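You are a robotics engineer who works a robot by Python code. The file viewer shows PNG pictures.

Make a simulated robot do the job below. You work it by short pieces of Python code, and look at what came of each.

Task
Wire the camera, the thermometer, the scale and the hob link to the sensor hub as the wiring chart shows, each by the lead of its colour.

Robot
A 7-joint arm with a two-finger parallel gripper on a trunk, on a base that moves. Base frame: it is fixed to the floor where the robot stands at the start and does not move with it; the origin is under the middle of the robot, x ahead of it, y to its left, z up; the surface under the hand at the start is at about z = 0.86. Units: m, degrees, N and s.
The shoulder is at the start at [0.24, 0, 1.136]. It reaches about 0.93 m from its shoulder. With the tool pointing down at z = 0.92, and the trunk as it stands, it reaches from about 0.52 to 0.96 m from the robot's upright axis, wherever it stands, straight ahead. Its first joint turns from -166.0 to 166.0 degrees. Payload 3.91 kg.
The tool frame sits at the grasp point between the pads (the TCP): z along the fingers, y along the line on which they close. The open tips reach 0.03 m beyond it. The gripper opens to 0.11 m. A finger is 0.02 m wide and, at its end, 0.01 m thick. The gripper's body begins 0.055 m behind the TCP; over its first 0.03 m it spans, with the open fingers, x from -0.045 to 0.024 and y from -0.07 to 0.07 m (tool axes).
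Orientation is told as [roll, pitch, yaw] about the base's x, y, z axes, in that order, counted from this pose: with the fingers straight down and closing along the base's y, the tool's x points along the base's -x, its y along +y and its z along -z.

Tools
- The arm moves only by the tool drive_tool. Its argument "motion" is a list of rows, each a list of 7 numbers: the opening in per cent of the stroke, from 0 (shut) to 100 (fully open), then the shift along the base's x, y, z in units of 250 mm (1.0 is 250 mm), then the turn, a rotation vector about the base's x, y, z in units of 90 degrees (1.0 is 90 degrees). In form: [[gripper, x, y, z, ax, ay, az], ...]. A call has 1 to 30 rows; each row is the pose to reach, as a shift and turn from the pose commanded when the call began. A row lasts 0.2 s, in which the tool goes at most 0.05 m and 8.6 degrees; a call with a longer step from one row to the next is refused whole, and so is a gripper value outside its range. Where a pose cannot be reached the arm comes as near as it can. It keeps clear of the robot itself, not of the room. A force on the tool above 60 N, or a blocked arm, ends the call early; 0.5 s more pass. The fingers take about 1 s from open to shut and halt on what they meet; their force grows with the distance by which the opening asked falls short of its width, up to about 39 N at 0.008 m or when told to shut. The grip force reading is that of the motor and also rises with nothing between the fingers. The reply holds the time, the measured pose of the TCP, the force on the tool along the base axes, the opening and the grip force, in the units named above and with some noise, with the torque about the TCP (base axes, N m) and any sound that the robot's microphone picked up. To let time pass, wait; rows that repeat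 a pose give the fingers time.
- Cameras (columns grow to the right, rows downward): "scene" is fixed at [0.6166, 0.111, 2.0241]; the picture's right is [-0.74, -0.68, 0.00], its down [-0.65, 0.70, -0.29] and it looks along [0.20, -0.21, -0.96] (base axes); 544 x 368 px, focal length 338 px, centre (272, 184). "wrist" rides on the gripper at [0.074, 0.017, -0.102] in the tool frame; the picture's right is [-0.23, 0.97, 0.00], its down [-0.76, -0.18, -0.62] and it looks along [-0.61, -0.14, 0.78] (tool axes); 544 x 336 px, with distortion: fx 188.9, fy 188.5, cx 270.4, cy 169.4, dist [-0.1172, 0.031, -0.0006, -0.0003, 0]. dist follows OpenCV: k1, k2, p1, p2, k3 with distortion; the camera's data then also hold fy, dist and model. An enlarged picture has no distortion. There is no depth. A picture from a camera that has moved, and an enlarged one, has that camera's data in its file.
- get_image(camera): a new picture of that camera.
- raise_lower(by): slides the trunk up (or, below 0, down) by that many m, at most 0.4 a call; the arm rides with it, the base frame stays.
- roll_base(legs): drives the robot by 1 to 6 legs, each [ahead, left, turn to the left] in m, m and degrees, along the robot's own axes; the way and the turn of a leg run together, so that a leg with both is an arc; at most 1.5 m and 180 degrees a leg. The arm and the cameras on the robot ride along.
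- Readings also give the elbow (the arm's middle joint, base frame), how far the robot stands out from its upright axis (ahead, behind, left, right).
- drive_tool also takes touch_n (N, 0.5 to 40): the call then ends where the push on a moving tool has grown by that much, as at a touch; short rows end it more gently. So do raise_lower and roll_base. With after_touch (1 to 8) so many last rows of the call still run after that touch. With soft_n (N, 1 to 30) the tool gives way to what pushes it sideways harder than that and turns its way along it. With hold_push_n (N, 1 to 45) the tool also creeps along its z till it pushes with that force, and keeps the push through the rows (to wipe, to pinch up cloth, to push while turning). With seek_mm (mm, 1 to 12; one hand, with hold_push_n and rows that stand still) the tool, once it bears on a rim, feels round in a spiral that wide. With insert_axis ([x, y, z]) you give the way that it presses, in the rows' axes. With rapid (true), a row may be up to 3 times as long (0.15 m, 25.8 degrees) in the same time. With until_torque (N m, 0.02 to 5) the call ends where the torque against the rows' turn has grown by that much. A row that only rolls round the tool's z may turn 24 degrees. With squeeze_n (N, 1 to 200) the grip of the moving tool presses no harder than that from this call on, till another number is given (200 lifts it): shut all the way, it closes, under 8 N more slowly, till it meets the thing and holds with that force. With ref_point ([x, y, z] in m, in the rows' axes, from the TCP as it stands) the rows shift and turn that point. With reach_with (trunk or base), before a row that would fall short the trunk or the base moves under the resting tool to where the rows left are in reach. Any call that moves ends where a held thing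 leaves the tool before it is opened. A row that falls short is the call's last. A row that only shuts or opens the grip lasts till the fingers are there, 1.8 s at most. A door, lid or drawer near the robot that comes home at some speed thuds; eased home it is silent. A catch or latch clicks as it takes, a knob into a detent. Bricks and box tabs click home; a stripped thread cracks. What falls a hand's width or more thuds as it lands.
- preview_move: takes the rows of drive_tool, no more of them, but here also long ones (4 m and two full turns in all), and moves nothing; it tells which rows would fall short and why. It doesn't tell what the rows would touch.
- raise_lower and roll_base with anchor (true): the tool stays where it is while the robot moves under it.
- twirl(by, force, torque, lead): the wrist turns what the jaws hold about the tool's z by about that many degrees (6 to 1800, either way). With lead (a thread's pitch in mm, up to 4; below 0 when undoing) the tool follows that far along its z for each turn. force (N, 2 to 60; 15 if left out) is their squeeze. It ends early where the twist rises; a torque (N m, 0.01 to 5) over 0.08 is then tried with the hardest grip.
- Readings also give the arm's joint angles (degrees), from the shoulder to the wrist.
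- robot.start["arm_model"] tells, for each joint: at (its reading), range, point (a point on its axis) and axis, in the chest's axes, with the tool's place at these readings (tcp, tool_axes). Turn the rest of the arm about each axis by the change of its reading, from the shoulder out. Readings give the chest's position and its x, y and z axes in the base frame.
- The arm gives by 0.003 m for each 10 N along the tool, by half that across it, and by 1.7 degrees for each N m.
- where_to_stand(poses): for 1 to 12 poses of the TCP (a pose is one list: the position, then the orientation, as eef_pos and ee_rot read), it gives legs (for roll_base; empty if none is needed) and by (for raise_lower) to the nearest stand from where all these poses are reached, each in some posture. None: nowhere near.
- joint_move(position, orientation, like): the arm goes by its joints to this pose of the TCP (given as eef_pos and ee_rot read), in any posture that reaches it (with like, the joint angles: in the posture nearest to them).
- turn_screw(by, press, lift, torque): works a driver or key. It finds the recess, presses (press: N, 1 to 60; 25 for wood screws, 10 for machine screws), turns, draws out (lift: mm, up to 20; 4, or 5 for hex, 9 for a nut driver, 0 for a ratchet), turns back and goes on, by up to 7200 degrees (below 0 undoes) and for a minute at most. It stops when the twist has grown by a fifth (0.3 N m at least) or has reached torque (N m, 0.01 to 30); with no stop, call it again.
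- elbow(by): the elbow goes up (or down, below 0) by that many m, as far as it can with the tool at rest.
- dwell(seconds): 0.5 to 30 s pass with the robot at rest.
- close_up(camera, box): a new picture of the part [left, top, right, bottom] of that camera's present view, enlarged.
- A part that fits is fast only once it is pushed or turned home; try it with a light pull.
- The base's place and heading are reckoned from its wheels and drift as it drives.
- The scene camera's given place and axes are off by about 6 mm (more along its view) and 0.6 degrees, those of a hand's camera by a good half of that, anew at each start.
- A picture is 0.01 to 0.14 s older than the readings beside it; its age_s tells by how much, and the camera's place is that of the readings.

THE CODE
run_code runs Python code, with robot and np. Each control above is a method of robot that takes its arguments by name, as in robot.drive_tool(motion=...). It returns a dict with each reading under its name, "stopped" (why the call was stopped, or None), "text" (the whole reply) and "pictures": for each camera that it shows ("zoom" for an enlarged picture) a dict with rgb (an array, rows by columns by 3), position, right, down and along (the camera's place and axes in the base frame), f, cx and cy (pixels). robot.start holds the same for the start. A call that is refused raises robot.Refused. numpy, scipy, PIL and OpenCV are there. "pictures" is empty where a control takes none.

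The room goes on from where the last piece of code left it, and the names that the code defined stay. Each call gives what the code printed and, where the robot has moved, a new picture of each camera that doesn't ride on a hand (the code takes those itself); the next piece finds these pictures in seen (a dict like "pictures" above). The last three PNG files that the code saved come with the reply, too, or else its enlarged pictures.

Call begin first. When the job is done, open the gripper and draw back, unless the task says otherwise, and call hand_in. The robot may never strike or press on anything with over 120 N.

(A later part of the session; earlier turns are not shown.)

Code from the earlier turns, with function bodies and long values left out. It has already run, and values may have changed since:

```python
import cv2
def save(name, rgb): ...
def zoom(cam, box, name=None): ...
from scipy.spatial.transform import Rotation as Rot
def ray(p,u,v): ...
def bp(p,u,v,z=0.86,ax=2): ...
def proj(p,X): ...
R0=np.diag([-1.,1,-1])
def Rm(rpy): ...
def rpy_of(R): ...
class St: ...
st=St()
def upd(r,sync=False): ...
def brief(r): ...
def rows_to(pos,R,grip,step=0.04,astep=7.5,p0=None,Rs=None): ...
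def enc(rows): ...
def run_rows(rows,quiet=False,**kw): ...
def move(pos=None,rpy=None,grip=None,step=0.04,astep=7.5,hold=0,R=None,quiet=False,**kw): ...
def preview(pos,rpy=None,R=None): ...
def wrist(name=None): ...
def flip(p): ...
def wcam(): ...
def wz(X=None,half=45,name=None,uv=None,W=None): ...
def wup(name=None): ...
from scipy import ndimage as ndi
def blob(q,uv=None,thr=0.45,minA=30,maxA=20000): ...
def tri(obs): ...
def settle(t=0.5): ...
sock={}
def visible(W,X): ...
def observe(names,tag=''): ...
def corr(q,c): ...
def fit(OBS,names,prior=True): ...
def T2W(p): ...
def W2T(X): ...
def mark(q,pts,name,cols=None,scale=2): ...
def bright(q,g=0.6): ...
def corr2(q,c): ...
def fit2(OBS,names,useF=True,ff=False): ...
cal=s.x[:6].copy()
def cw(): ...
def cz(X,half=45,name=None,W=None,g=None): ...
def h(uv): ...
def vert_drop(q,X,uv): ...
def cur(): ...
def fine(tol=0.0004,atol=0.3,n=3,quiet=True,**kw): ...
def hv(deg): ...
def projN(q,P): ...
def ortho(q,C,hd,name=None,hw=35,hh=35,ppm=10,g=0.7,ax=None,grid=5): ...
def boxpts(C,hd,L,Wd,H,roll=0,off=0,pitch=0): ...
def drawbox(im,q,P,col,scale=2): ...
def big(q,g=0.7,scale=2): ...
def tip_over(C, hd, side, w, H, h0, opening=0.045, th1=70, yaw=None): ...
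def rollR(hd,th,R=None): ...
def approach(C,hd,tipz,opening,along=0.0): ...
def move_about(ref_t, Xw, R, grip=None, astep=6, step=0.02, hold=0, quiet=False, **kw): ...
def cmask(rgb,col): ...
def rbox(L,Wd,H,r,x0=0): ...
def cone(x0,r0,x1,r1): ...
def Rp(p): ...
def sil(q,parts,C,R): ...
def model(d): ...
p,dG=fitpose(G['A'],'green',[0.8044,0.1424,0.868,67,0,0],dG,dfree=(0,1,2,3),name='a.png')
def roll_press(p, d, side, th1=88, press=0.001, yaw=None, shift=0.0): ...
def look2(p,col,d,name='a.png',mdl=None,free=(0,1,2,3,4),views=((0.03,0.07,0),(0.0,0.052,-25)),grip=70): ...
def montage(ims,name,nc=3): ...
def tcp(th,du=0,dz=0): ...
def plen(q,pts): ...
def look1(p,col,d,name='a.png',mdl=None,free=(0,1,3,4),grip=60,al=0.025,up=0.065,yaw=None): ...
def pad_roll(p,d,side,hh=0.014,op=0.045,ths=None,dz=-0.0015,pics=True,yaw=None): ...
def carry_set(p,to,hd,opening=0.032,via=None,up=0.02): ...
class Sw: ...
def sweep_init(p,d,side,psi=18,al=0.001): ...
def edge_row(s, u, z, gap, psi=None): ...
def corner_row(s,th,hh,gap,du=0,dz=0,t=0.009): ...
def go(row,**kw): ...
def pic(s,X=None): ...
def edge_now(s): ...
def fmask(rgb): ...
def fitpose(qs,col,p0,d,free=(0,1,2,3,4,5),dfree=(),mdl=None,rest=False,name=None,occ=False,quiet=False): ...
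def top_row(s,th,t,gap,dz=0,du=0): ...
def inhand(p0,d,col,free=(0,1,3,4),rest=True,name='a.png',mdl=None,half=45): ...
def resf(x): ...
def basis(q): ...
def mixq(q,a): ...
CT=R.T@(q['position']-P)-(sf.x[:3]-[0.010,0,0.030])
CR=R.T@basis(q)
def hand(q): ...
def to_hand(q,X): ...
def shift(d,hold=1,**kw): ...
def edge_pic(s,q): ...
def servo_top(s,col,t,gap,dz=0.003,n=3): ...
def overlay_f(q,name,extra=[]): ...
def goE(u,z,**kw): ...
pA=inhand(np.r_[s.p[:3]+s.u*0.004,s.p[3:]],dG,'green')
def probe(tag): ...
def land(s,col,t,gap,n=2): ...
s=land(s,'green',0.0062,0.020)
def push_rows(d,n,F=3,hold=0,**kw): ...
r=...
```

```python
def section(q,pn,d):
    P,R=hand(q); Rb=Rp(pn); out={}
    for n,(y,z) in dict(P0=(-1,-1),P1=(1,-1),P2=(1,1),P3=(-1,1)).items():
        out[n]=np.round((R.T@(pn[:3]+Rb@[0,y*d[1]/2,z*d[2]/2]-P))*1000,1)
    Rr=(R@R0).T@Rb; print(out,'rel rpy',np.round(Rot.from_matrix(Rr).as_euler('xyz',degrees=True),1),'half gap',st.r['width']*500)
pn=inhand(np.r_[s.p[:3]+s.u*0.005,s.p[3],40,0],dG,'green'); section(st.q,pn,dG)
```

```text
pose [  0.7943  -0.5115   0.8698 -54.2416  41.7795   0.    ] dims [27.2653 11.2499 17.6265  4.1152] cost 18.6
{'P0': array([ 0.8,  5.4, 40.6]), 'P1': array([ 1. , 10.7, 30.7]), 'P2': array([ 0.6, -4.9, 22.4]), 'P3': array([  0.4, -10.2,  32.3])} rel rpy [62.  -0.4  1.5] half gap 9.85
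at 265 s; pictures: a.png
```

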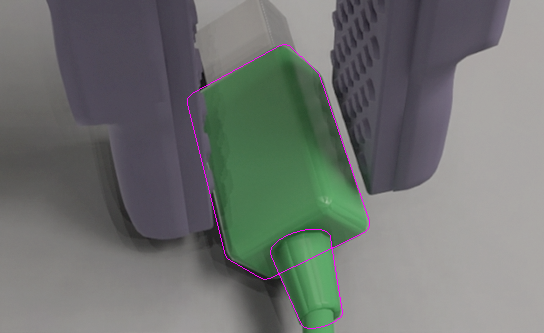

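```python
s.ims=[]
for du,F_ in ((0.002,4),(0.002,4),(0.001,4)):
    r=push_rows(s.u*du,4,F_,hold=1); pn=inhand(pn,dG,'green',name=None); section(st.q,pn,dG); s.ims.append(bright(st.q,0.7)['rgb']); print(edge_pic(s,st.q)*1000,r['force'],r['width'],r['gripper_force'],r['stopped'])
montage(s.ims,'a.png')
```

```text
pose [  0.7933  -0.5122   0.8698 -54.1473  40.7888   0.    ] dims [27.2653 11.2499 17.6265  4.1152] cost 16.1
{'P0': array([ 0.6,  5.3, 40.9]), 'P1': array([ 0.8, 10.7, 31.1]), 'P2': array([ 0.5, -4.7, 22.5]), 'P3': array([  0.2, -10.1,  32.4])} rel rpy [61.  -0.4  1.6] half gap 9.85
[12.3264 14.8958  1.0731] [2.0, 1.7, 4.2] 0.0197 1.0 None
pose [  0.7903  -0.5145   0.8698 -54.1263  39.9781   0.    ] dims [27.2653 11.2499 17.6265  4.1152] cost 14.3
{'P0': array([ 0.4,  5.1, 41.4]), 'P1': array([ 0.6, 10.7, 31.7]), 'P2': array([ 0.2, -4.6, 22.9]), 'P3': array([  0. , -10.2,  32.7])} rel rpy [60.1 -0.4  1.6] half gap 9.85
[15.9128 15.3476  0.9811] [0.7, 0.3, 2.2] 0.0197 1.0 None
pose [  0.7894  -0.5141   0.8698 -54.1418  40.9543   0.    ] dims [27.2653 11.2499 17.6265  4.1152] cost 16.6
{'P0': array([ 0.7,  5.3, 40.7]), 'P1': array([ 0.9, 10.8, 30.8]), 'P2': array([ 0.6, -4.7, 22.3]), 'P3': array([  0.4, -10.1,  32.2])} rel rpy [61.1 -0.3  1.6] half gap 9.85
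[16.7052 14.705   0.5325] [1.1, 1.8, 4.3] 0.0197 0.8 None
at 269 s; pictures: scene, a.png
```

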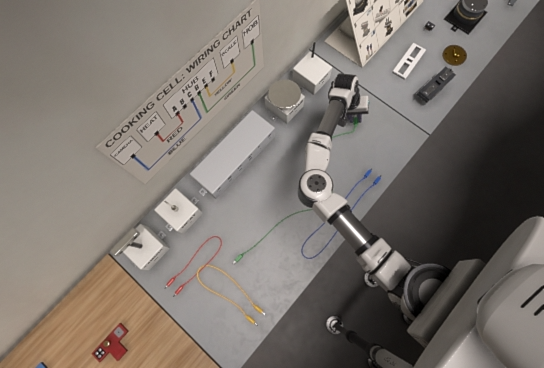

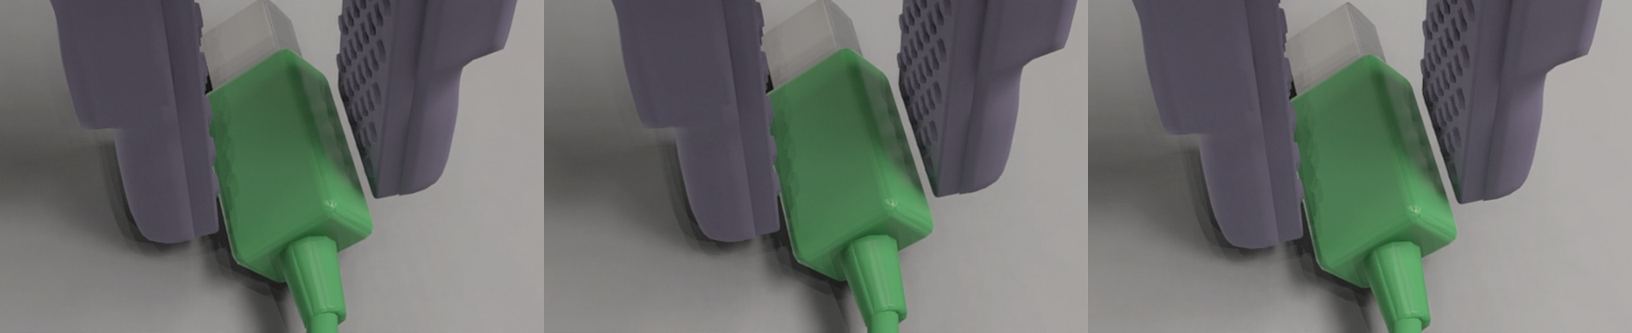

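```python
st.R=Rm([0,0,0])@np.eye(3) if False else st.R
shift([0,0,0.006],step=0.001,quiet=True); move(grip=30,hold=2,quiet=True); shift([0,0,0.03],quiet=True)
pA=look1(np.r_[pn[:4],15,0],'green',dG,al=0.01,yaw=-50)
carry_set(pA,[0.83,-0.40],15)
pA=look1([0.83,-0.405,0.869,0,10,0],'green',dG,al=0.01); wup('w.png')
```

```text
pose [  0.7912  -0.5131   0.8696 -53.8857  15.       0.    ] dims [27.2653 11.2499 17.6265  4.1152] cost 2.7
pose [  0.7912  -0.513    0.8697 -53.8755  15.8008   0.    ] dims [27.2653 11.2499 17.6265  4.1152] cost 1.5
t 278.1 pos [0.7915, -0.5142, 0.8914] rot [0.0, -0.2, -53.8] F [0.0, 0.0, 0.4] M [-0.02, -0.04, 0.01] w 0.0316 gf 0.1 stop None
aim [ 0.7912 -0.513   0.892 ]
t 279.1 pos [0.7915, -0.5142, 0.8915] rot [0.0, -0.2, -53.7] F [0.4, 0.1, 0.8] M [0.01, 0.01, -0.02] w 0.0107 gf 39.5 stop None
t 284.1 pos [0.8304, -0.4003, 0.8931] rot [0.2, -0.1, 14.9] F [1.0, 0.5, -0.5] M [0.01, 0.0, -0.02] w 0.0107 gf 38.8 stop None
pose [ 0.8292 -0.4107  0.8694  2.1881 10.      0.    ] dims [27.2653 11.2499 17.6265  4.1152] cost 5.6
pose [ 0.8292 -0.4106  0.8695  2.1895 11.2298  0.    ] dims [27.2653 11.2499 17.6265  4.1152] cost 3.0
at 288 s; pictures: scene, a.png, w.png
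```

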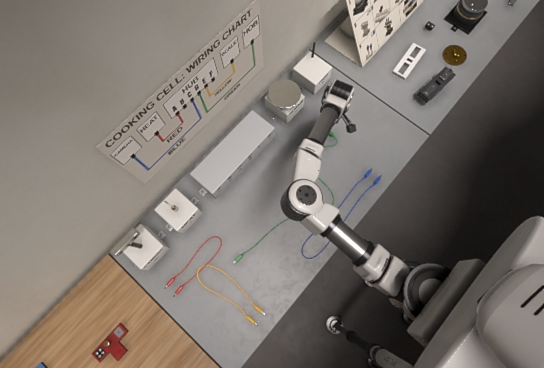

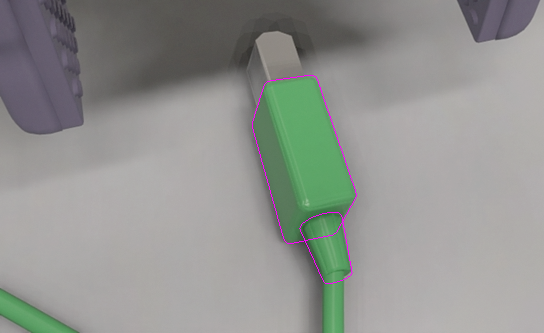

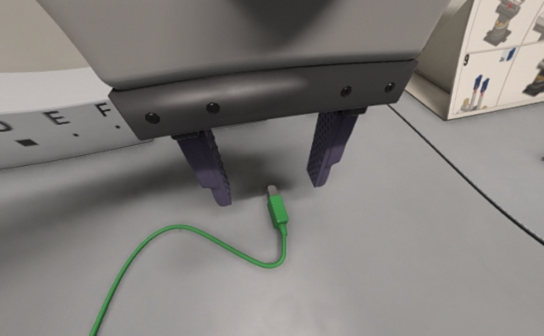

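```python
s=sweep_init(pA,dG,-1,psi=26,al=0)
s=land(s,'green',0.005,0.021)
pn=s.p.copy(); s.ims=[]
r=push_rows([0,0,0],3,5); print(r['force'])
for du,dz in ((0.003,0),(0.003,-0.0003),(0.002,-0.0006)):
    r=push_rows(s.u*du+[0,0,dz],8,5); pn=inhand(pn+np.r_[s.u*0.0015,0,10,0],dG,'green',name=None); section(st.q,pn,dG); s.ims.append(bright(st.q,0.7)['rgb']); print(edge_pic(s,st.q)*1000,r['force'],r['width'],r['gripper_force'],r['stopped'])
montage(s.ims,'b.png')
```

```text
pose [ 0.8307 -0.4114  0.8693  2.9855  7.5177  0.    ] dims [27.2653 11.2499 17.6265  4.1152] cost 23.4
err u,z,f [-1.651  -1.3345  4.2775]
pose [ 0.8299 -0.4109  0.8694  2.8056  9.5942  0.    ] dims [27.2653 11.2499 17.6265  4.1152] cost 16.0
err u,z,f [ 0.8724 -0.3754  1.1986]
t 293.9 pos [0.8303, -0.3882, 0.9007] rot [-25.8, 0.0, 2.2] F [0.7, 0.6, 0.3] M [-0.03, 0.0, 0.0] w 0.0212 gf 0.1 stop stopped in row 8: the force on the tool changed by as much as was asked; the commanded pose now lies on the row's line, as far along as the tool got
pose [ 0.8313 -0.411   0.8695  2.7834 10.6095  0.    ] dims [27.2653 11.2499 17.6265  4.1152] cost 14.7
edge u,z,f [-3.0376 19.1101 -2.0862] t 4.745768867888179
[-1.0, 0.3, 4.7]
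pose [ 0.8311 -0.4108  0.8696  2.3356 15.2005  0.    ] dims [27.2653 11.2499 17.6265  4.1152] cost 40.6
{'P0': array([-0.7, -1.2, 44. ]), 'P1': array([-0.7,  7.2, 36.6]), 'P2': array([-0.8, -4.4, 23.3]), 'P3': array([ -0.8, -12.9,  30.8])} rel rpy [41.3  0.1  0.2] half gap 10.7
[ 1.3501 16.4017 -1.0259] [0.3, -0.3, 3.8] 0.0214 1.1 None
pose [ 0.83   -0.4124  0.8699  3.3495 37.9321  0.    ] dims [27.2653 11.2499 17.6265  4.1152] cost 70.0
{'P0': array([-0.9,  3.8, 40.3]), 'P1': array([-0.7,  8.7, 30.2]), 'P2': array([-1. , -7.2, 22.5]), 'P3': array([ -1.1, -12.1,  32.7])} rel rpy [64.2 -0.3  1.1] half gap 10.7
[ 4.7798 15.148  -2.3588] [0.7, -2.0, 3.8] 0.0214 1.4 None
pose [ 0.8318 -0.413   0.8696  2.7819 45.9475  0.    ] dims [27.2653 11.2499 17.6265  4.1152] cost 21.3
{'P0': array([-2.3,  6.2, 38.7]), 'P1': array([-2.2,  9.7, 28. ]), 'P2': array([-2.4, -7. , 22.5]), 'P3': array([ -2.4, -10.5,  33.2])} rel rpy [71.8 -0.2  0.6] half gap 10.5
[ 6.8124 14.5691 -2.094 ] [-1.3, 2.7, 4.5] 0.021 0.5 None
at 301 s; pictures: scene, a.png, b.png
```

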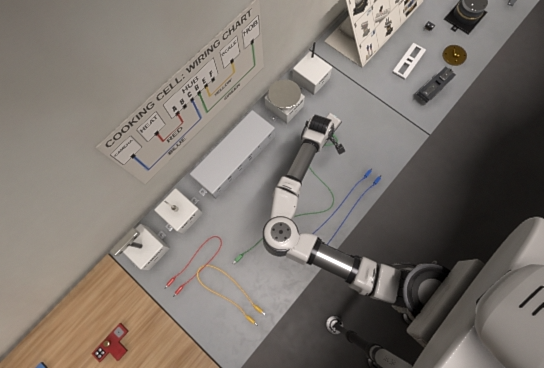

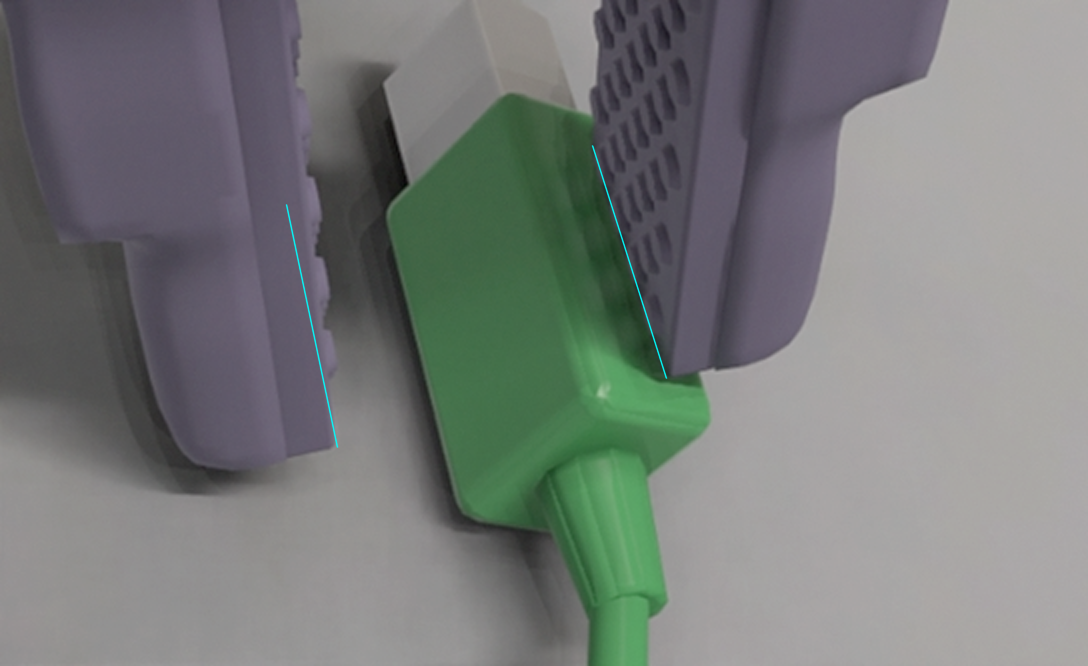

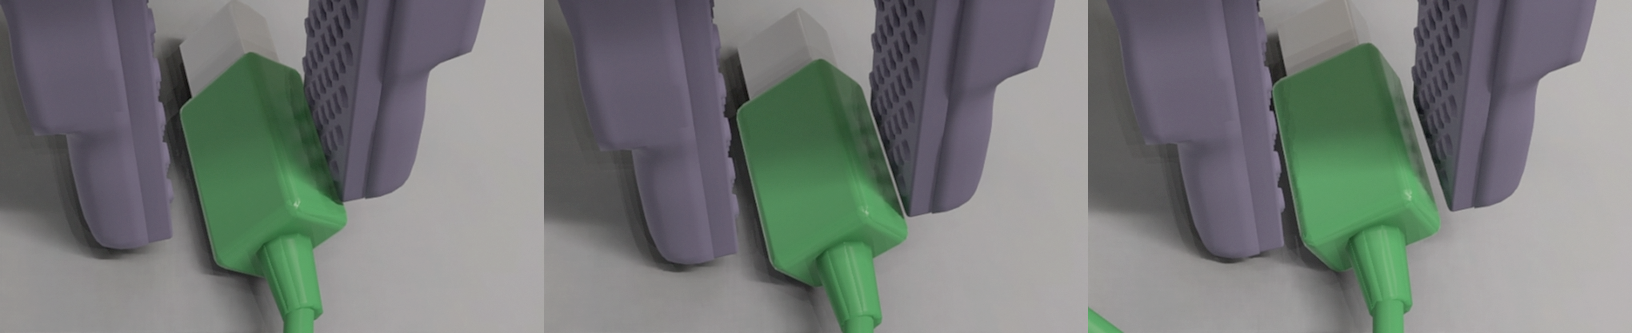

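```python
s.ims=[]
r=move(grip=0,hold=2,squeeze_n=6); pn=inhand(pn,dG,'green',name=None); section(st.q,pn,dG); s.ims.append(bright(st.q,0.7)['rgb'])
shift([0,0,0.004],step=0.001,quiet=True)
ref=np.array([0,0.005,0.039]); Xr=st.pos+st.R@ref
r=move_about(ref,Xr,Rm([0,0,s.p[3]]),astep=4)
s.ims.append(bright(cz(T2W([0,0,0.032])),0.7)['rgb']); montage(s.ims,'a.png')
```

```text
t 301.8 pos [0.8315, -0.3989, 0.8955] rot [-25.8, 0.1, 2.2] F [0.8, 0.0, 4.6] M [-0.02, -0.01, 0.02] w 0.0192 gf 5.4 stop None
pose [ 0.8304 -0.4123  0.8694  4.3554 50.2527  0.    ] dims [27.2653 11.2499 17.6265  4.1152] cost 37.1
{'P0': array([-1. ,  7.6, 35.8]), 'P1': array([-0.7, 10.3, 24.9]), 'P2': array([-1.2, -6.8, 20.7]), 'P3': array([-1.5, -9.5, 31.6])} rel rpy [76.2 -1.   1.9] half gap 9.6
t 305.1 pos [0.8325, -0.4158, 0.8992] rot [0.0, -0.3, 2.9] F [0.5, -0.1, 0.4] M [0.0, -0.03, 0.02] w 0.0191 gf 6.0 stop None
at 305 s; pictures: scene, a.png
```

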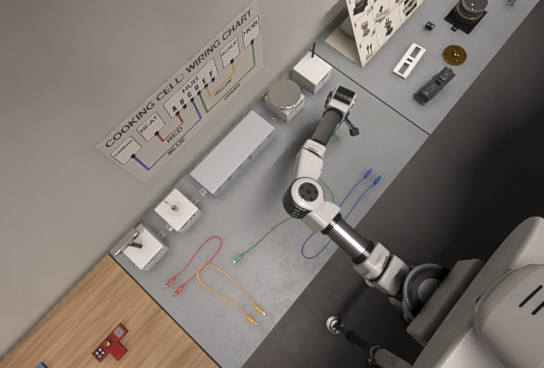

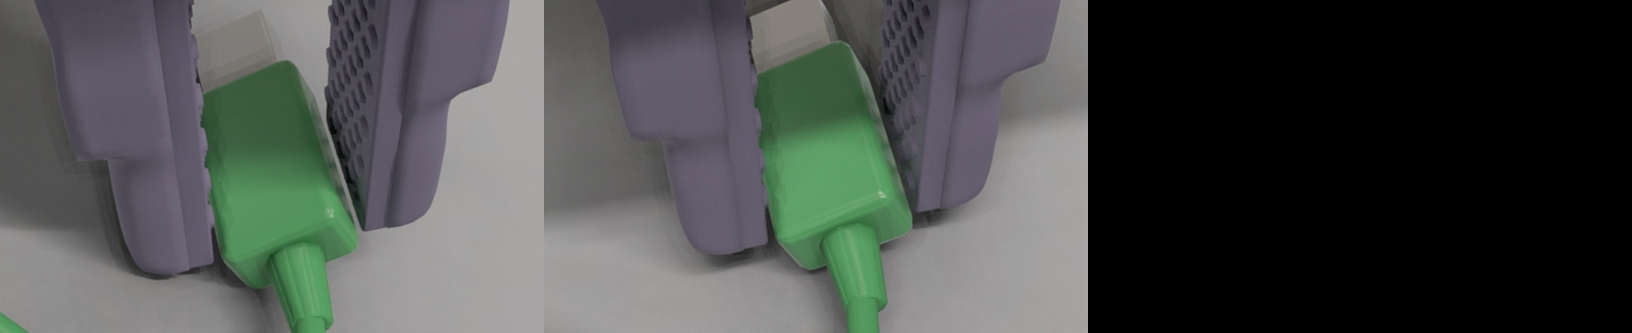

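```python
ims=[]
r=move([st.pos[0],st.pos[1],0.8935],step=0.0008,touch_n=14,squeeze_n=3); ims.append(bright(cz(T2W([0,0,0.028])),0.7)['rgb'])
r=move([st.pos[0],st.pos[1],0.8905],step=0.0008,touch_n=10); ims.append(bright(cz(T2W([0,0,0.028])),0.7)['rgb'])
r=move(grip=0,hold=3,squeeze_n=200); ims.append(bright(cz(T2W([0,0,0.028])),0.7)['rgb'])
montage(ims,'a.png')
```

```text
t 308.0 pos [0.8312, -0.4163, 0.892] rot [0.0, -0.4, 3.0] F [-0.1, -1.0, 1.9] M [0.0, -0.01, 0.0] w 0.0166 gf 3.4 stop None
t 309.0 pos [0.8312, -0.4162, 0.8917] rot [0.0, -0.4, 3.0] F [-0.4, 0.4, 5.3] M [-0.01, 0.01, 0.03] w 0.0168 gf 4.2 stop None
t 309.9 pos [0.8324, -0.4158, 0.891] rot [-0.1, -0.5, 3.0] F [0.9, -0.1, 6.4] M [-0.02, 0.0, 0.0] w 0.0157 gf 38.7 stop None
at 310 s; pictures: scene, a.png
```

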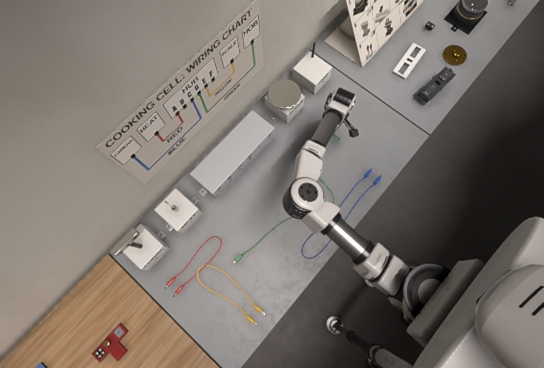

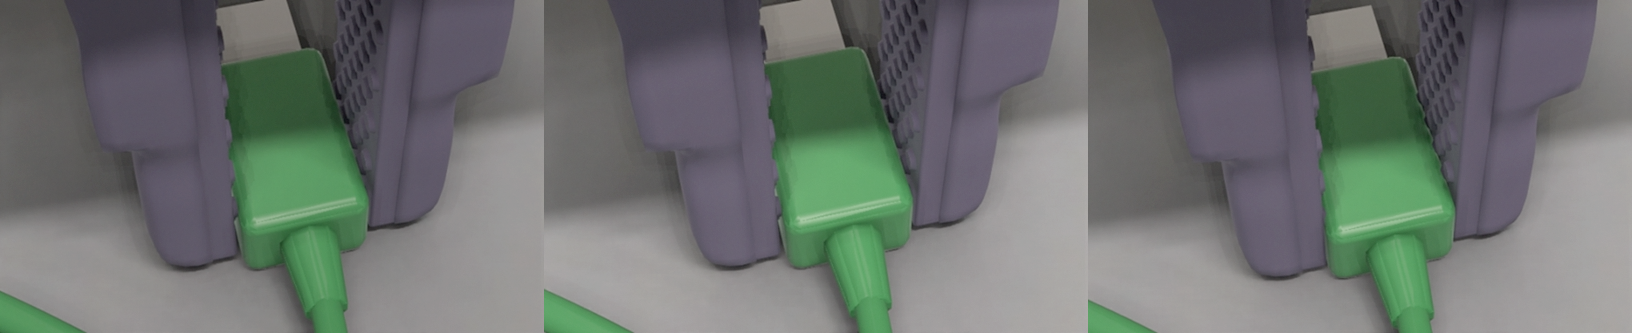

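```python
shift([0,0,0.035],step=0.01,quiet=True); move(rpy=[0,0,0],quiet=True); settle()
def handq(q):
    # the picture with its camera given in the finger frame, axes as base axes at zero rotation
    o=dict(q); o['position']=R0@CT; B=R0@CR; o['right'],o['down'],o['along']=B.T; return o
def fit_held(col,d,p0,free=(0,1,3,4),mdl=None,name='a.png',dfree=()):
    q=cz(T2W(R0@np.array(p0[:3])+[-0.003,0,0])); st.q=q
    return fitpose([handq(q)],col,p0,d,free=free,occ=True,name=name,mdl=mdl,dfree=dfree)[0]
ph=fit_held('green',dG,[0,0,-0.0248,0,90,0],free=(0,1,3,4))
ph2=fit_held('green',dG,ph,free=(0,1,2,3,4,5),name='b.png')
r=robot.roll_base(legs=[[0.03,-0.13,0]]); upd(r,True); brief(r); print(r['robot x, y, heading'])
```

```text
pose [ 0.001   0.0008 -0.0248  2.3126 94.5686  0.    ] dims [27.2653 11.2499 17.6265  4.1152] cost 12.2
pose [ 0.0028  0.0002 -0.0278  2.2698 92.9401 -3.4816] dims [27.2653 11.2499 17.6265  4.1152] cost 6.6
t 314.7 pos [0.8619, -0.5471, 0.9228] rot [0.0, -0.3, 0.2] F [-0.1, -0.5, -0.5] M [0.01, -0.01, 0.01] w 0.0157 gf 39.5 stop None
[0.1418, -0.2299, -0.4]
at 315 s; pictures: scene, a.png, b.png
```

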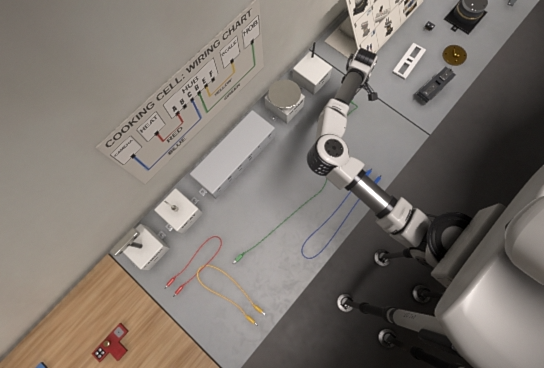

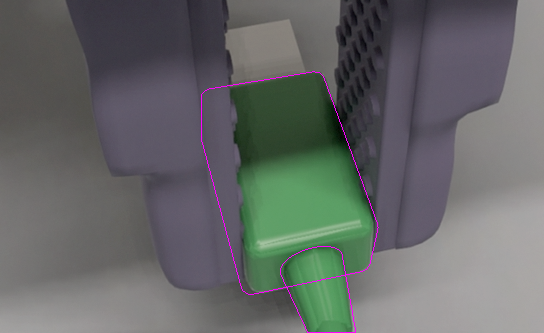

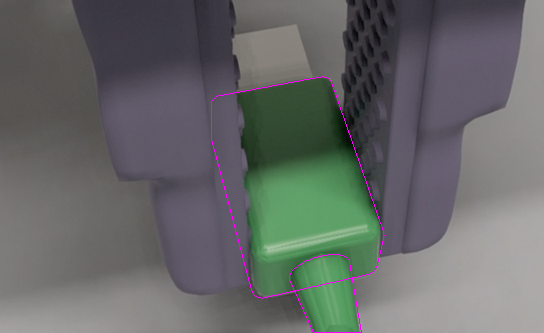

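```python
def find_sock(X,views,tag='',maxd=140):
    obs=[]; ims=[]; X=np.array(X,float)
    for P,o in views:
        move(P,o,quiet=True,step=0.025); q=cz(X); uv=proj(q,X); b=blob(q,uv,minA=80,maxA=7000)
        im=bright(q,0.7)['rgb'].copy()
        if b is not None and b[0]<maxd:
            obs.append((q,b[1])); cv2.drawMarker(im,tuple(int(x) for x in b[1]),(255,0,0),0,10); 
            if len(obs)==1: X=bp(q,*b[1],X[2])
        ims.append(im)
    montage(ims,'a.png',min(3,len(ims))); Xs,res=tri(obs); print(tag,Xs,res); st.obs=obs; return Xs
sock['hob']=find_sock([0.972,-0.545,0.895],[([0.89,-0.545,0.94],[0,-15,0]),([0.90,-0.50,0.93],[0,0,0]),([0.90,-0.59,0.93],[0,0,0]),([0.91,-0.58,0.96],[0,0,0]),([0.89,-0.51,0.925],[0,-25,0])],'hob')
q=cz(sock['hob']-[0,0,0.01],half=75); ortho(q,[sock['hob'][0],sock['hob'][1],0.860],0,'b.png',hw=60,hh=20,ppm=8)
```

```text
hob [ 0.9742 -0.5464  0.9013] [np.float64(2.71), np.float64(3.32), np.float64(0.33), np.float64(1.18), np.float64(2.25)]
at 320 s; pictures: scene, a.png, b.png
```

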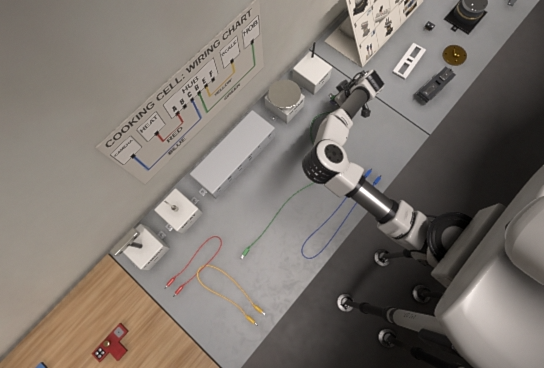

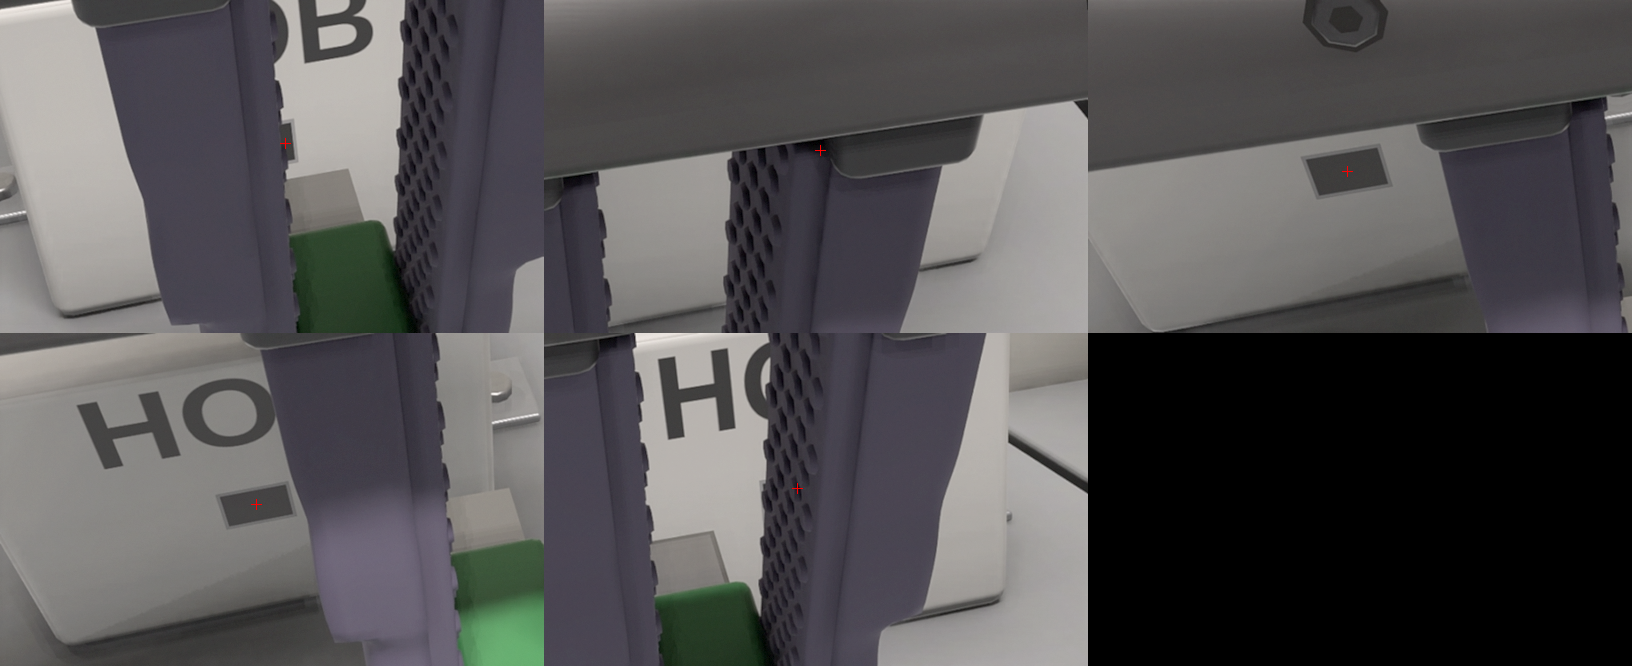

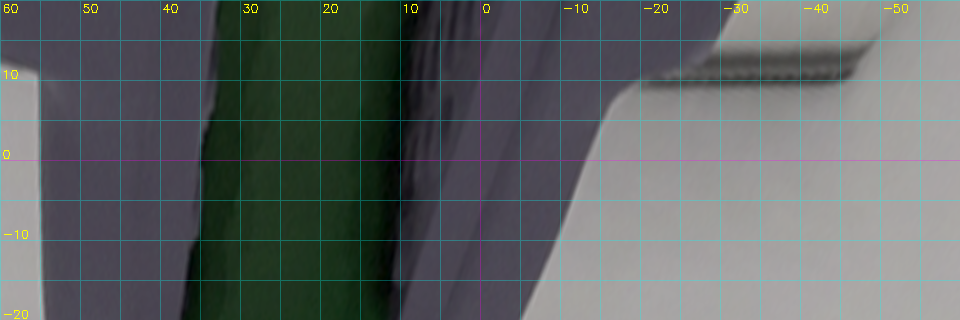

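```python
def std_views(X,side=(1,-1)):
    x,y,z=X; v=[]
    if -1 in side: v+=[([x-0.075,y-0.055,0.925],[0,-25,0]),([x-0.055,y-0.05,0.955],[0,0,0])]
    if 1 in side: v+=[([x-0.055,y+0.075,0.955],[0,0,0]),([x-0.075,y+0.075,0.925],[0,-25,0])]
    return v
X=np.array([0.978,-0.546,0.897])
sock['hob']=find_sock(X,std_views(X),'hob',maxd=70)
def face(X,name='b.png',hw=55):
    q=cz(np.array([X[0],X[1],0.875]),half=80); ortho(q,[X[0],X[1],0.860],0,name,hw=hw,hh=12,ppm=10); return q
qf=face(sock['hob'])
ortho(qf,sock['hob'],0,'c.png',hw=50,hh=42,ppm=8,ax=(np.array([0,0,1.]),np.array([0,1.,0])));
```

```text
hob [ 0.9802 -0.5449  0.8953] [np.float64(0.39), np.float64(0.25), np.float64(0.9), np.float64(0.98)]
at 326 s; pictures: scene, a.png, b.png, c.png
```

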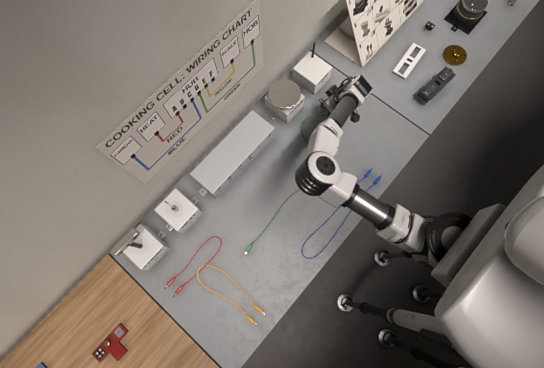

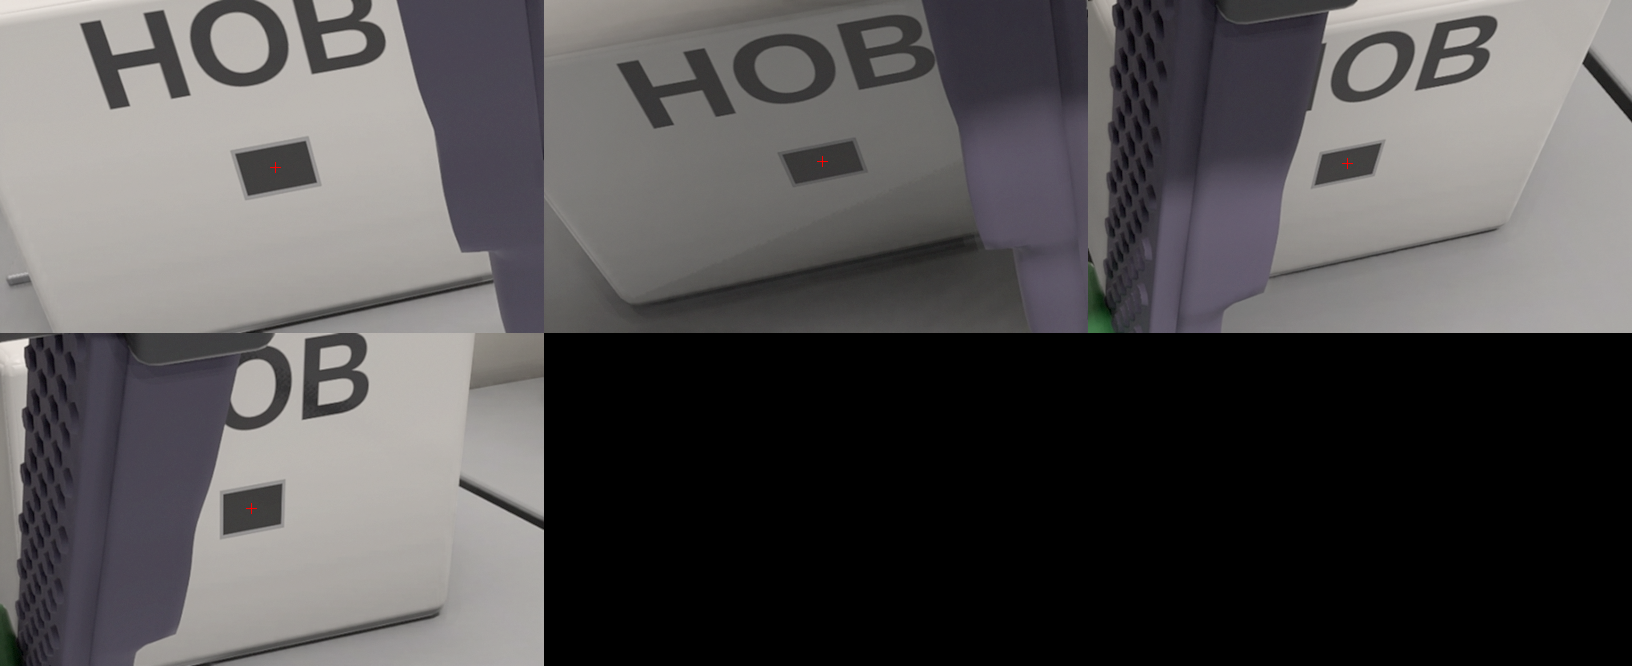

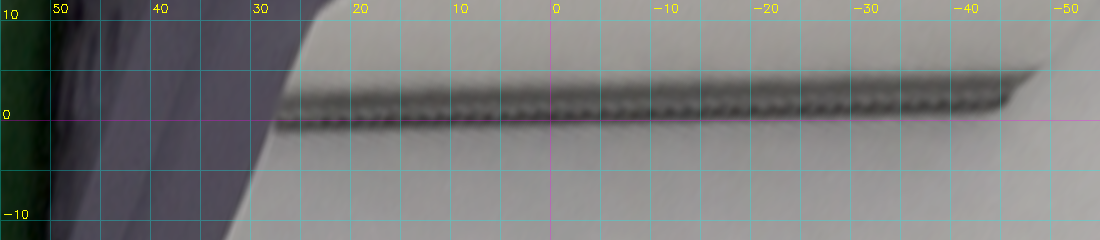

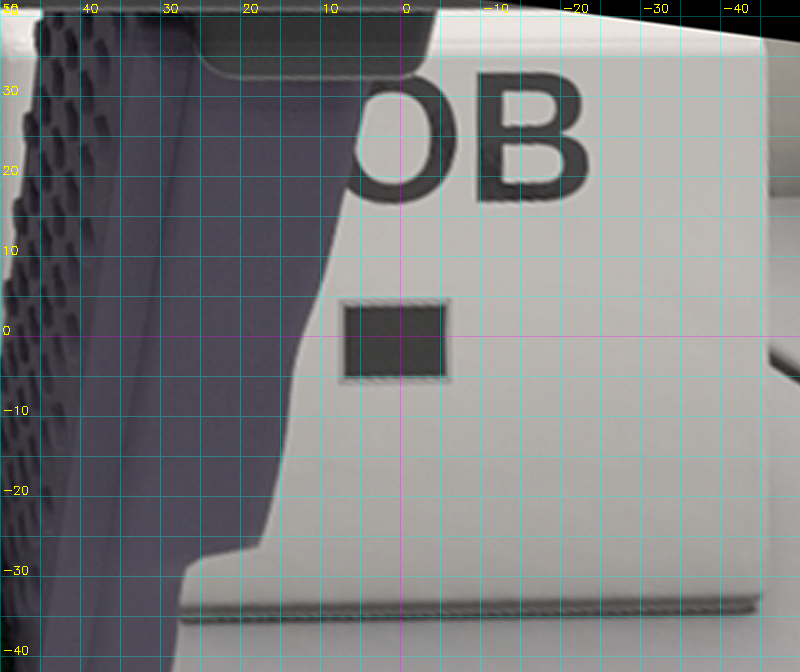

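```python
def pre_pose(X,hd,tip,gap):
    f,l=hv(hd); R=Rm([0,0,hd]); return np.array(X)-f*gap-R@R0@np.array(tip)
def check(X,hd,tip,size,name='a.png',half=45):
    q=cz(X,half=half); st.q=q; P,R=hand(q); T=P+R@R0@np.array(tip); f,l=hv(hd); up=np.array([0,0,1.])
    im=big(q)
    def poly(Pts,c): cv2.polylines(im,[np.round([(proj(q,x)+.5)*2-.5 for x in Pts]).astype(np.int32)],True,c,1,cv2.LINE_AA)
    def rect(C,w_,h_): return [C+l*a*w_/2+up*b*h_/2 for a,b in((1,1),(1,-1),(-1,-1),(-1,1))]
    poly(rect(np.array(X),size[0]+0.001,size[1]+0.001),(255,0,0)); poly(rect(T,*size),(0,255,255))
    save(name,im); print('tip-socket f,l,z',np.round(np.array([(T-X)@f,(T-X)@l,(T-X)[2]])*1000,1),'cam-cmd',np.round((P-st.pos)*1000,1)); return q
tipG=[0.0266,0,-0.0252]; szG=(0.0117,0.008); hd=1.3
sock['hob'][2]=0.895
P=pre_pose(sock['hob'],hd,tipG,0.006)
move(P-[0.025,0,-0.005],[0,0,hd],quiet=True); move(P,step=0.004,touch_n=4)
check(sock['hob'],hd,tipG,szG); print(st.r['joint angles'])
p=zoom('scene',[280,30,380,120],'c.png')
```

```text
t 329.0 pos [0.9486, -0.5464, 0.9209] rot [0.1, -0.3, 1.3] F [0.6, 0.0, 0.3] M [0.0, 0.03, 0.0] w 0.0157 gf 38.6 stop None
tip-socket f,l,z [-8.  -1.6  1.2] cam-cmd [-2.1 -1.6  1.1]
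[-2.1, 96.4, 102.4, 63.7, 78.9, 81.7, 118.5]
at 329 s; pictures: scene, a.png, c.png
```

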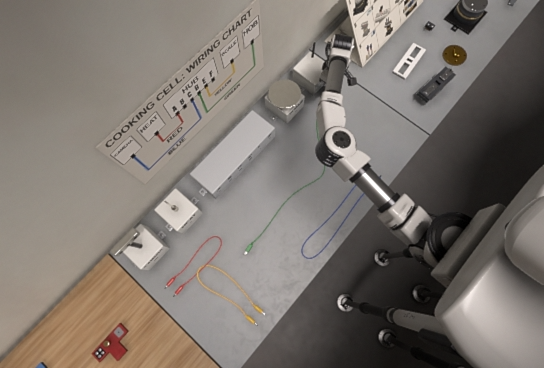

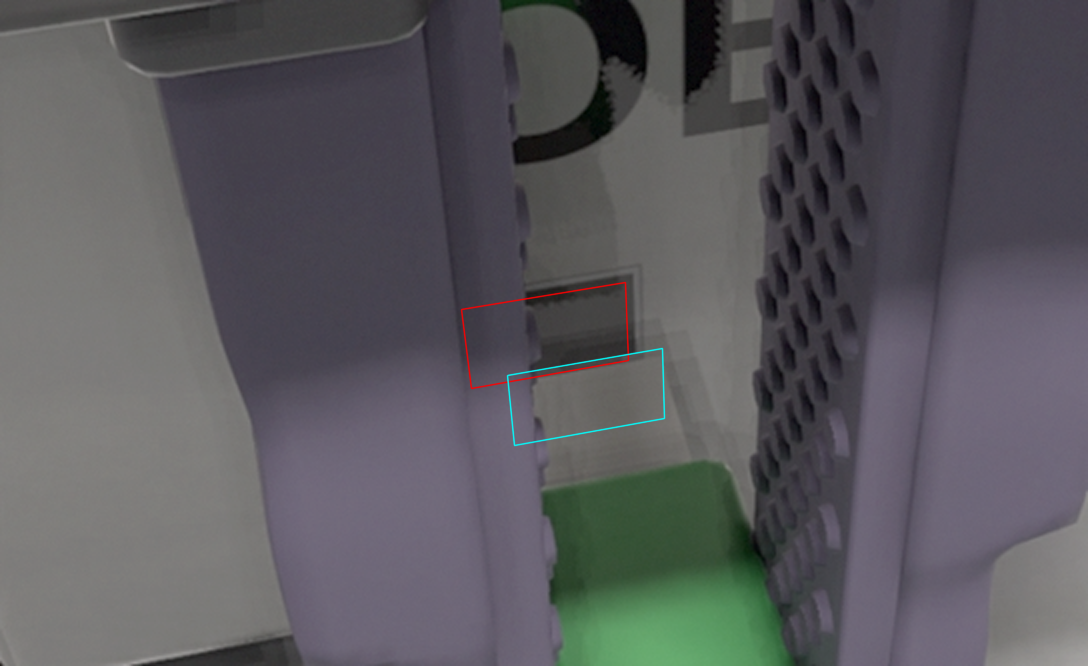

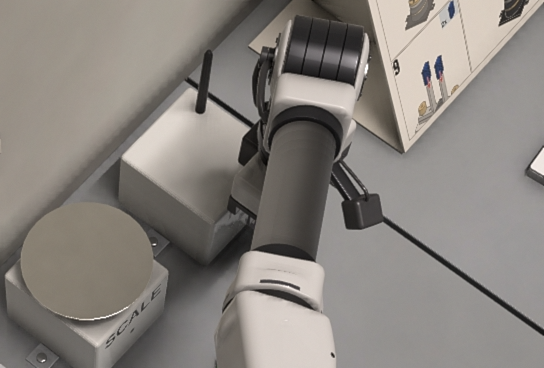

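```python
f,l=hv(hd)
shift(l*0.001+f*0.002,quiet=True)
x0=st.pos.copy()
r=move(st.pos+f*0.017,step=0.001,touch_n=5); print('advance',(np.array(r['eef_pos'])-x0)*1000); print(r['text'][-300:])
check(sock['hob'],hd,tipG,szG);
```

```text
t 331.7 pos [0.9558, -0.545, 0.9209] rot [0.0, -0.4, 1.4] F [0.7, 0.7, -0.2] M [0.03, -0.02, 0.02] w 0.0157 gf 39.1 stop stopped in row 8: the force on the tool changed by as much as was asked; the commanded pose now lies on the row's line, as far along as the tool got
advance [ 6.2447 -0.3713  0.7   ]
stands out: [0.866, 0.34, 0.34, 0.369]
chest position: [0.2796, -0.2329, 1.1369]
chest axes: [[1.0, -0.0022, 0.0], [0.0022, 1.0, 0.0], [0.0, 0.0, 1.0]]
stopped in row 8: the force on the tool changed by as much as was asked; the commanded pose now lies on the row's line, as far along as the tool got
tip-socket f,l,z [ 0.2 -1.4  2.2] cam-cmd [-2.2 -1.9  1.3]
at 332 s; pictures: scene, a.png
```

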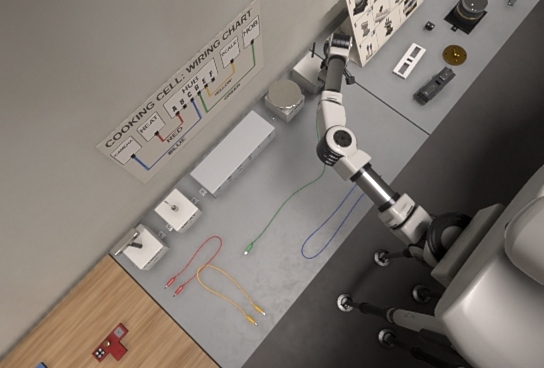

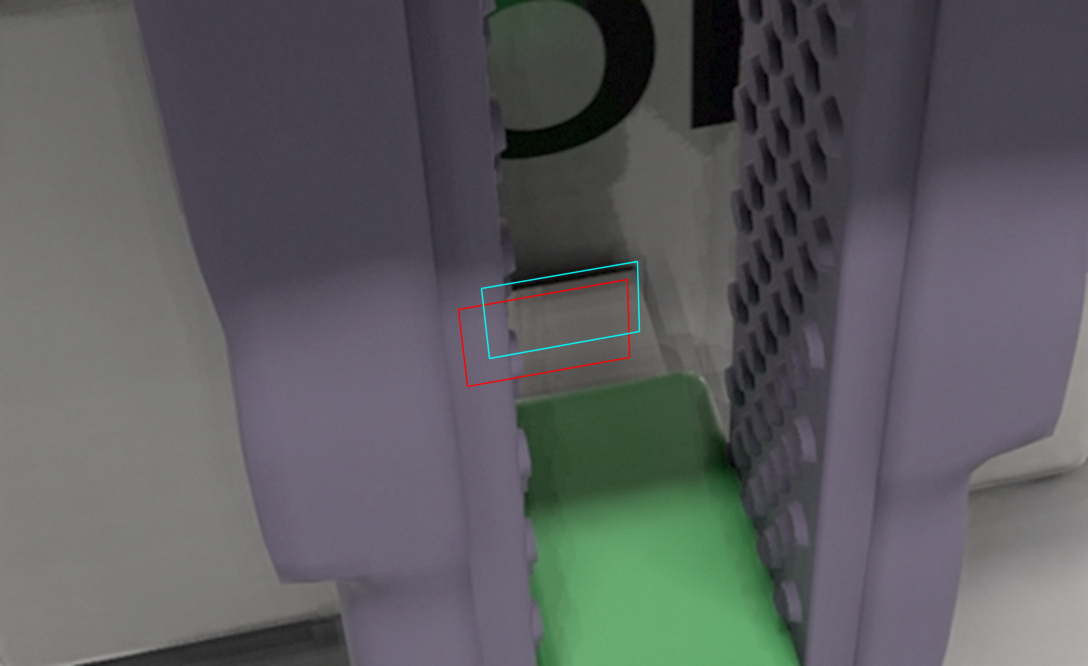

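```python
def seek(hd,F=15,mm=3):
    f,l=hv(hd); x0=np.array(st.r['eef_pos'])
    r=robot.drive_tool(motion=[[float(st.grip),0,0,0,0,0,0]]*2,hold_push_n=F,seek_mm=mm,insert_axis=[float(x) for x in f]); upd(r); st.pos=np.array(r['eef_pos'])
    print('moved',np.round((st.pos-x0)*1000,1)); brief(r); print([ln for ln in r['text'].split('\n') if not any(ln.startswith(k) for k in ('time','eef_pos','ee_rot','force','moment','width','gripper_force','joint','elbow','trunk','robot x','stands','chest'))]); return r
shift(l*0.0007-f*0.0005,quiet=True)
r=seek(hd)
check(sock['hob'],hd,tipG,szG);
```

```text
moved [12.4 -1.   3.2]
t 337.7 pos [0.9681, -0.5452, 0.9247] rot [0.2, 6.2, 1.5] F [-1.8, -0.1, -0.4] M [-0.05, -0.15, -0.05] w 0.0157 gf 39.1 stop stopped in row 2: it sank and bears again, or is held from two sides; the commanded pose is now the measured one
['mean force: [-8.21, 0.09, 0.92]', 'the tool went since the first touch: [0.0082, -0.0003, 0.0023]', 'heard: snap', 'stopped in row 2: it sank and bears again, or is held from two sides; the commanded pose is now the measured one']
tip-socket f,l,z [10.8 -0.1  1.5] cam-cmd [-0.8 -0.2 -0.3]
at 338 s; pictures: scene, a.png
```

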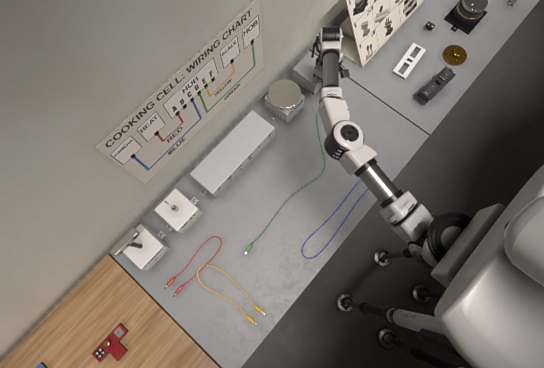

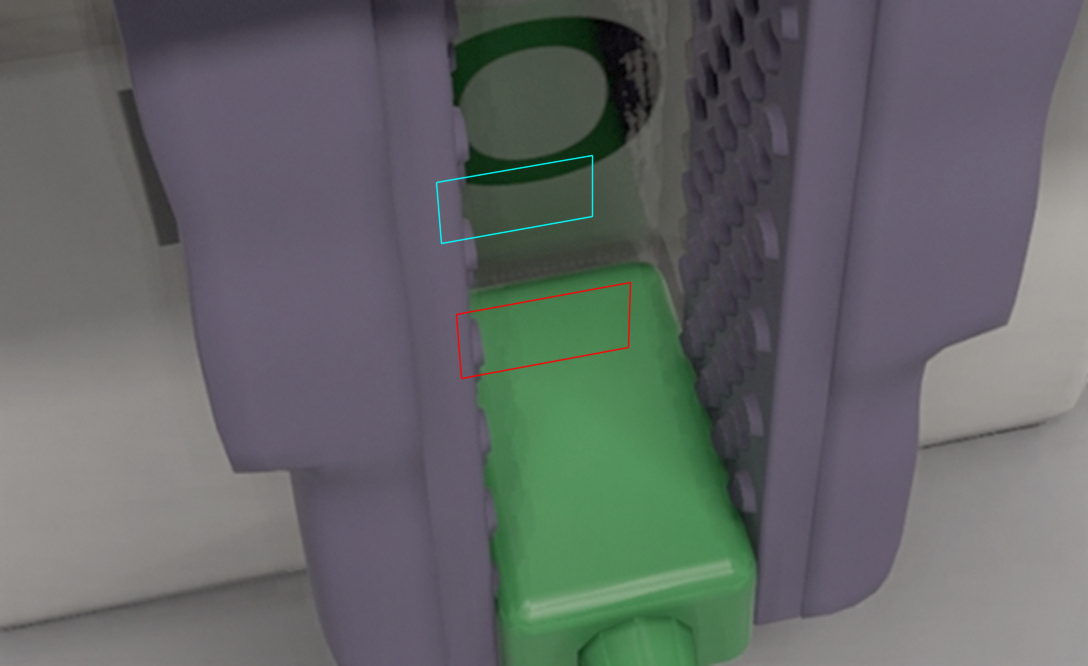

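```python
x0=np.array(st.r['eef_pos'])
r=move(st.pos+f*0.004,step=0.0007,touch_n=12); print('advance',(np.array(r['eef_pos'])-x0)*1000, [l_ for l_ in r['text'].split('\n') if 'heard' in l_])
r=move(grip=0.030/0.11*100,hold=3)
shift([-0.004,0,0.03],step=0.005,touch_n=6)
X=sock['hob']; move([X[0]-0.035,X[1]+0.02,0.965],[0,0,0],grip=100,quiet=True)
move([X[0]-0.035,X[1]+0.02,0.965],[0,0,-45],quiet=True)
q=cz(X-[0.012,0,0],name='a.png',g=0.7); pn=fitpose([q],'green',[X[0]-0.014,X[1],0.895,1.3,90,0],dG,free=(0,1,3,4,5),name='b.png')
```

```text
t 339.6 pos [0.9683, -0.5453, 0.9248] rot [0.4, 6.5, 1.5] F [-4.3, 2.0, 1.7] M [0.0, -0.1, 0.03] w 0.0157 gf 38.7 stop stopped in row 6: the force on the tool changed by as much as was asked; the commanded pose now lies on the row's line, as far along as the tool got
advance [ 0.2 -0.1  0.1] []
t 341.4 pos [0.9682, -0.5452, 0.9248] rot [0.3, 6.4, 1.5] F [-0.2, -0.6, 0.8] M [0.01, 0.0, -0.02] w 0.0295 gf 0.0 stop None
t 343.4 pos [0.9641, -0.5439, 0.9527] rot [0.3, 6.4, 1.5] F [-0.3, 0.3, -0.3] M [0.04, -0.01, 0.0] w 0.0295 gf 0.1 stop None
pose [ 0.9663 -0.5456  0.895   0.2337 75.6291  4.3265] dims [27.2653 11.2499 17.6265  4.1152] cost 24.8
at 346 s; pictures: scene, a.png, b.png
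```

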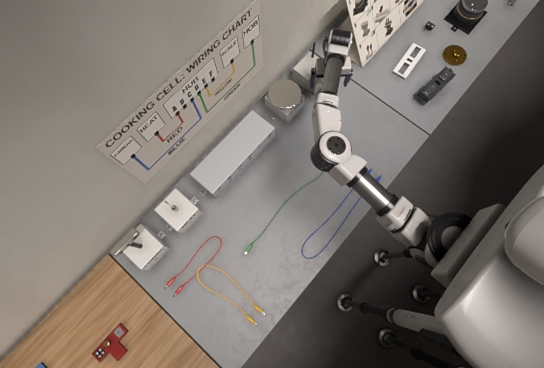

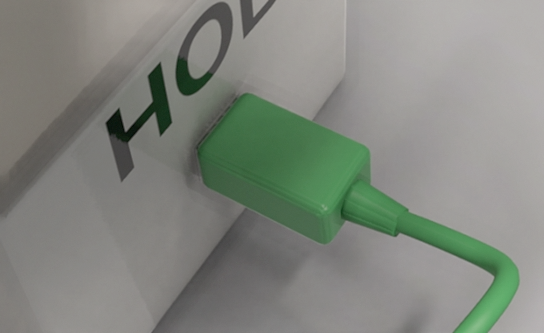

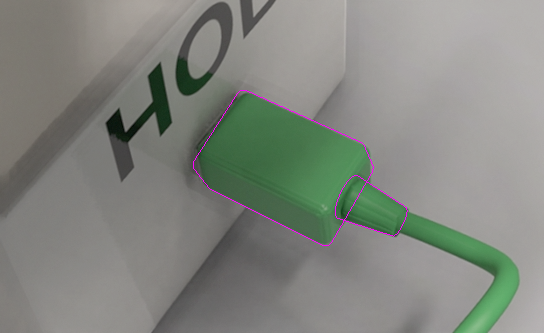

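```python
move([0.90,-0.50,0.99],[0,0,0],quiet=True)
Sx=robot.get_image(camera='scene')['pictures']['scene']; print(bp(Sx,248,250,0.868))
move([0.76,0.05,0.97],[0,0,85]); print(st.r['joint angles']); W=corr(wup('w.png'),cal)
def find_col(W,col,near,z=0.868):
    m=cmask(W['rgb'],col)>0.5; dt=ndi.distance_transform_edt(m); vv,uu=np.nonzero(dt>max(2.2,0.0))
    P=np.array([bp(W,u,v,z) for u,v in zip(uu,vv)]); d=np.linalg.norm(P[:,:2]-np.array(near)[:2],axis=1); c=P[np.argmin(d)]
    for i in range(4): c=P[np.linalg.norm(P-c,axis=1)<0.018].mean(0)
    Q=P[np.linalg.norm(P-c,axis=1)<0.018]-c; e=np.linalg.svd(Q[:,:2])[2][0]; return c,np.degrees(np.arctan2(e[1],e[0]))
print(find_col(W,'green',[0.76,0.08]))
```

```text
[0.7553 0.0801 0.868 ]
t 351.6 pos [0.7615, 0.0499, 0.9668] rot [-0.2, 0.1, 84.9] F [0.0, -0.8, 1.1] M [-0.02, 0.01, 0.03] w 0.1101 gf 0.1 stop None
[-90.9, 106.6, 96.8, 109.0, 76.2, 78.1, 79.2]
(array([0.7641, 0.0913, 0.868 ]), np.float64(95.92040296881322))
at 352 s; pictures: scene, w.png
```

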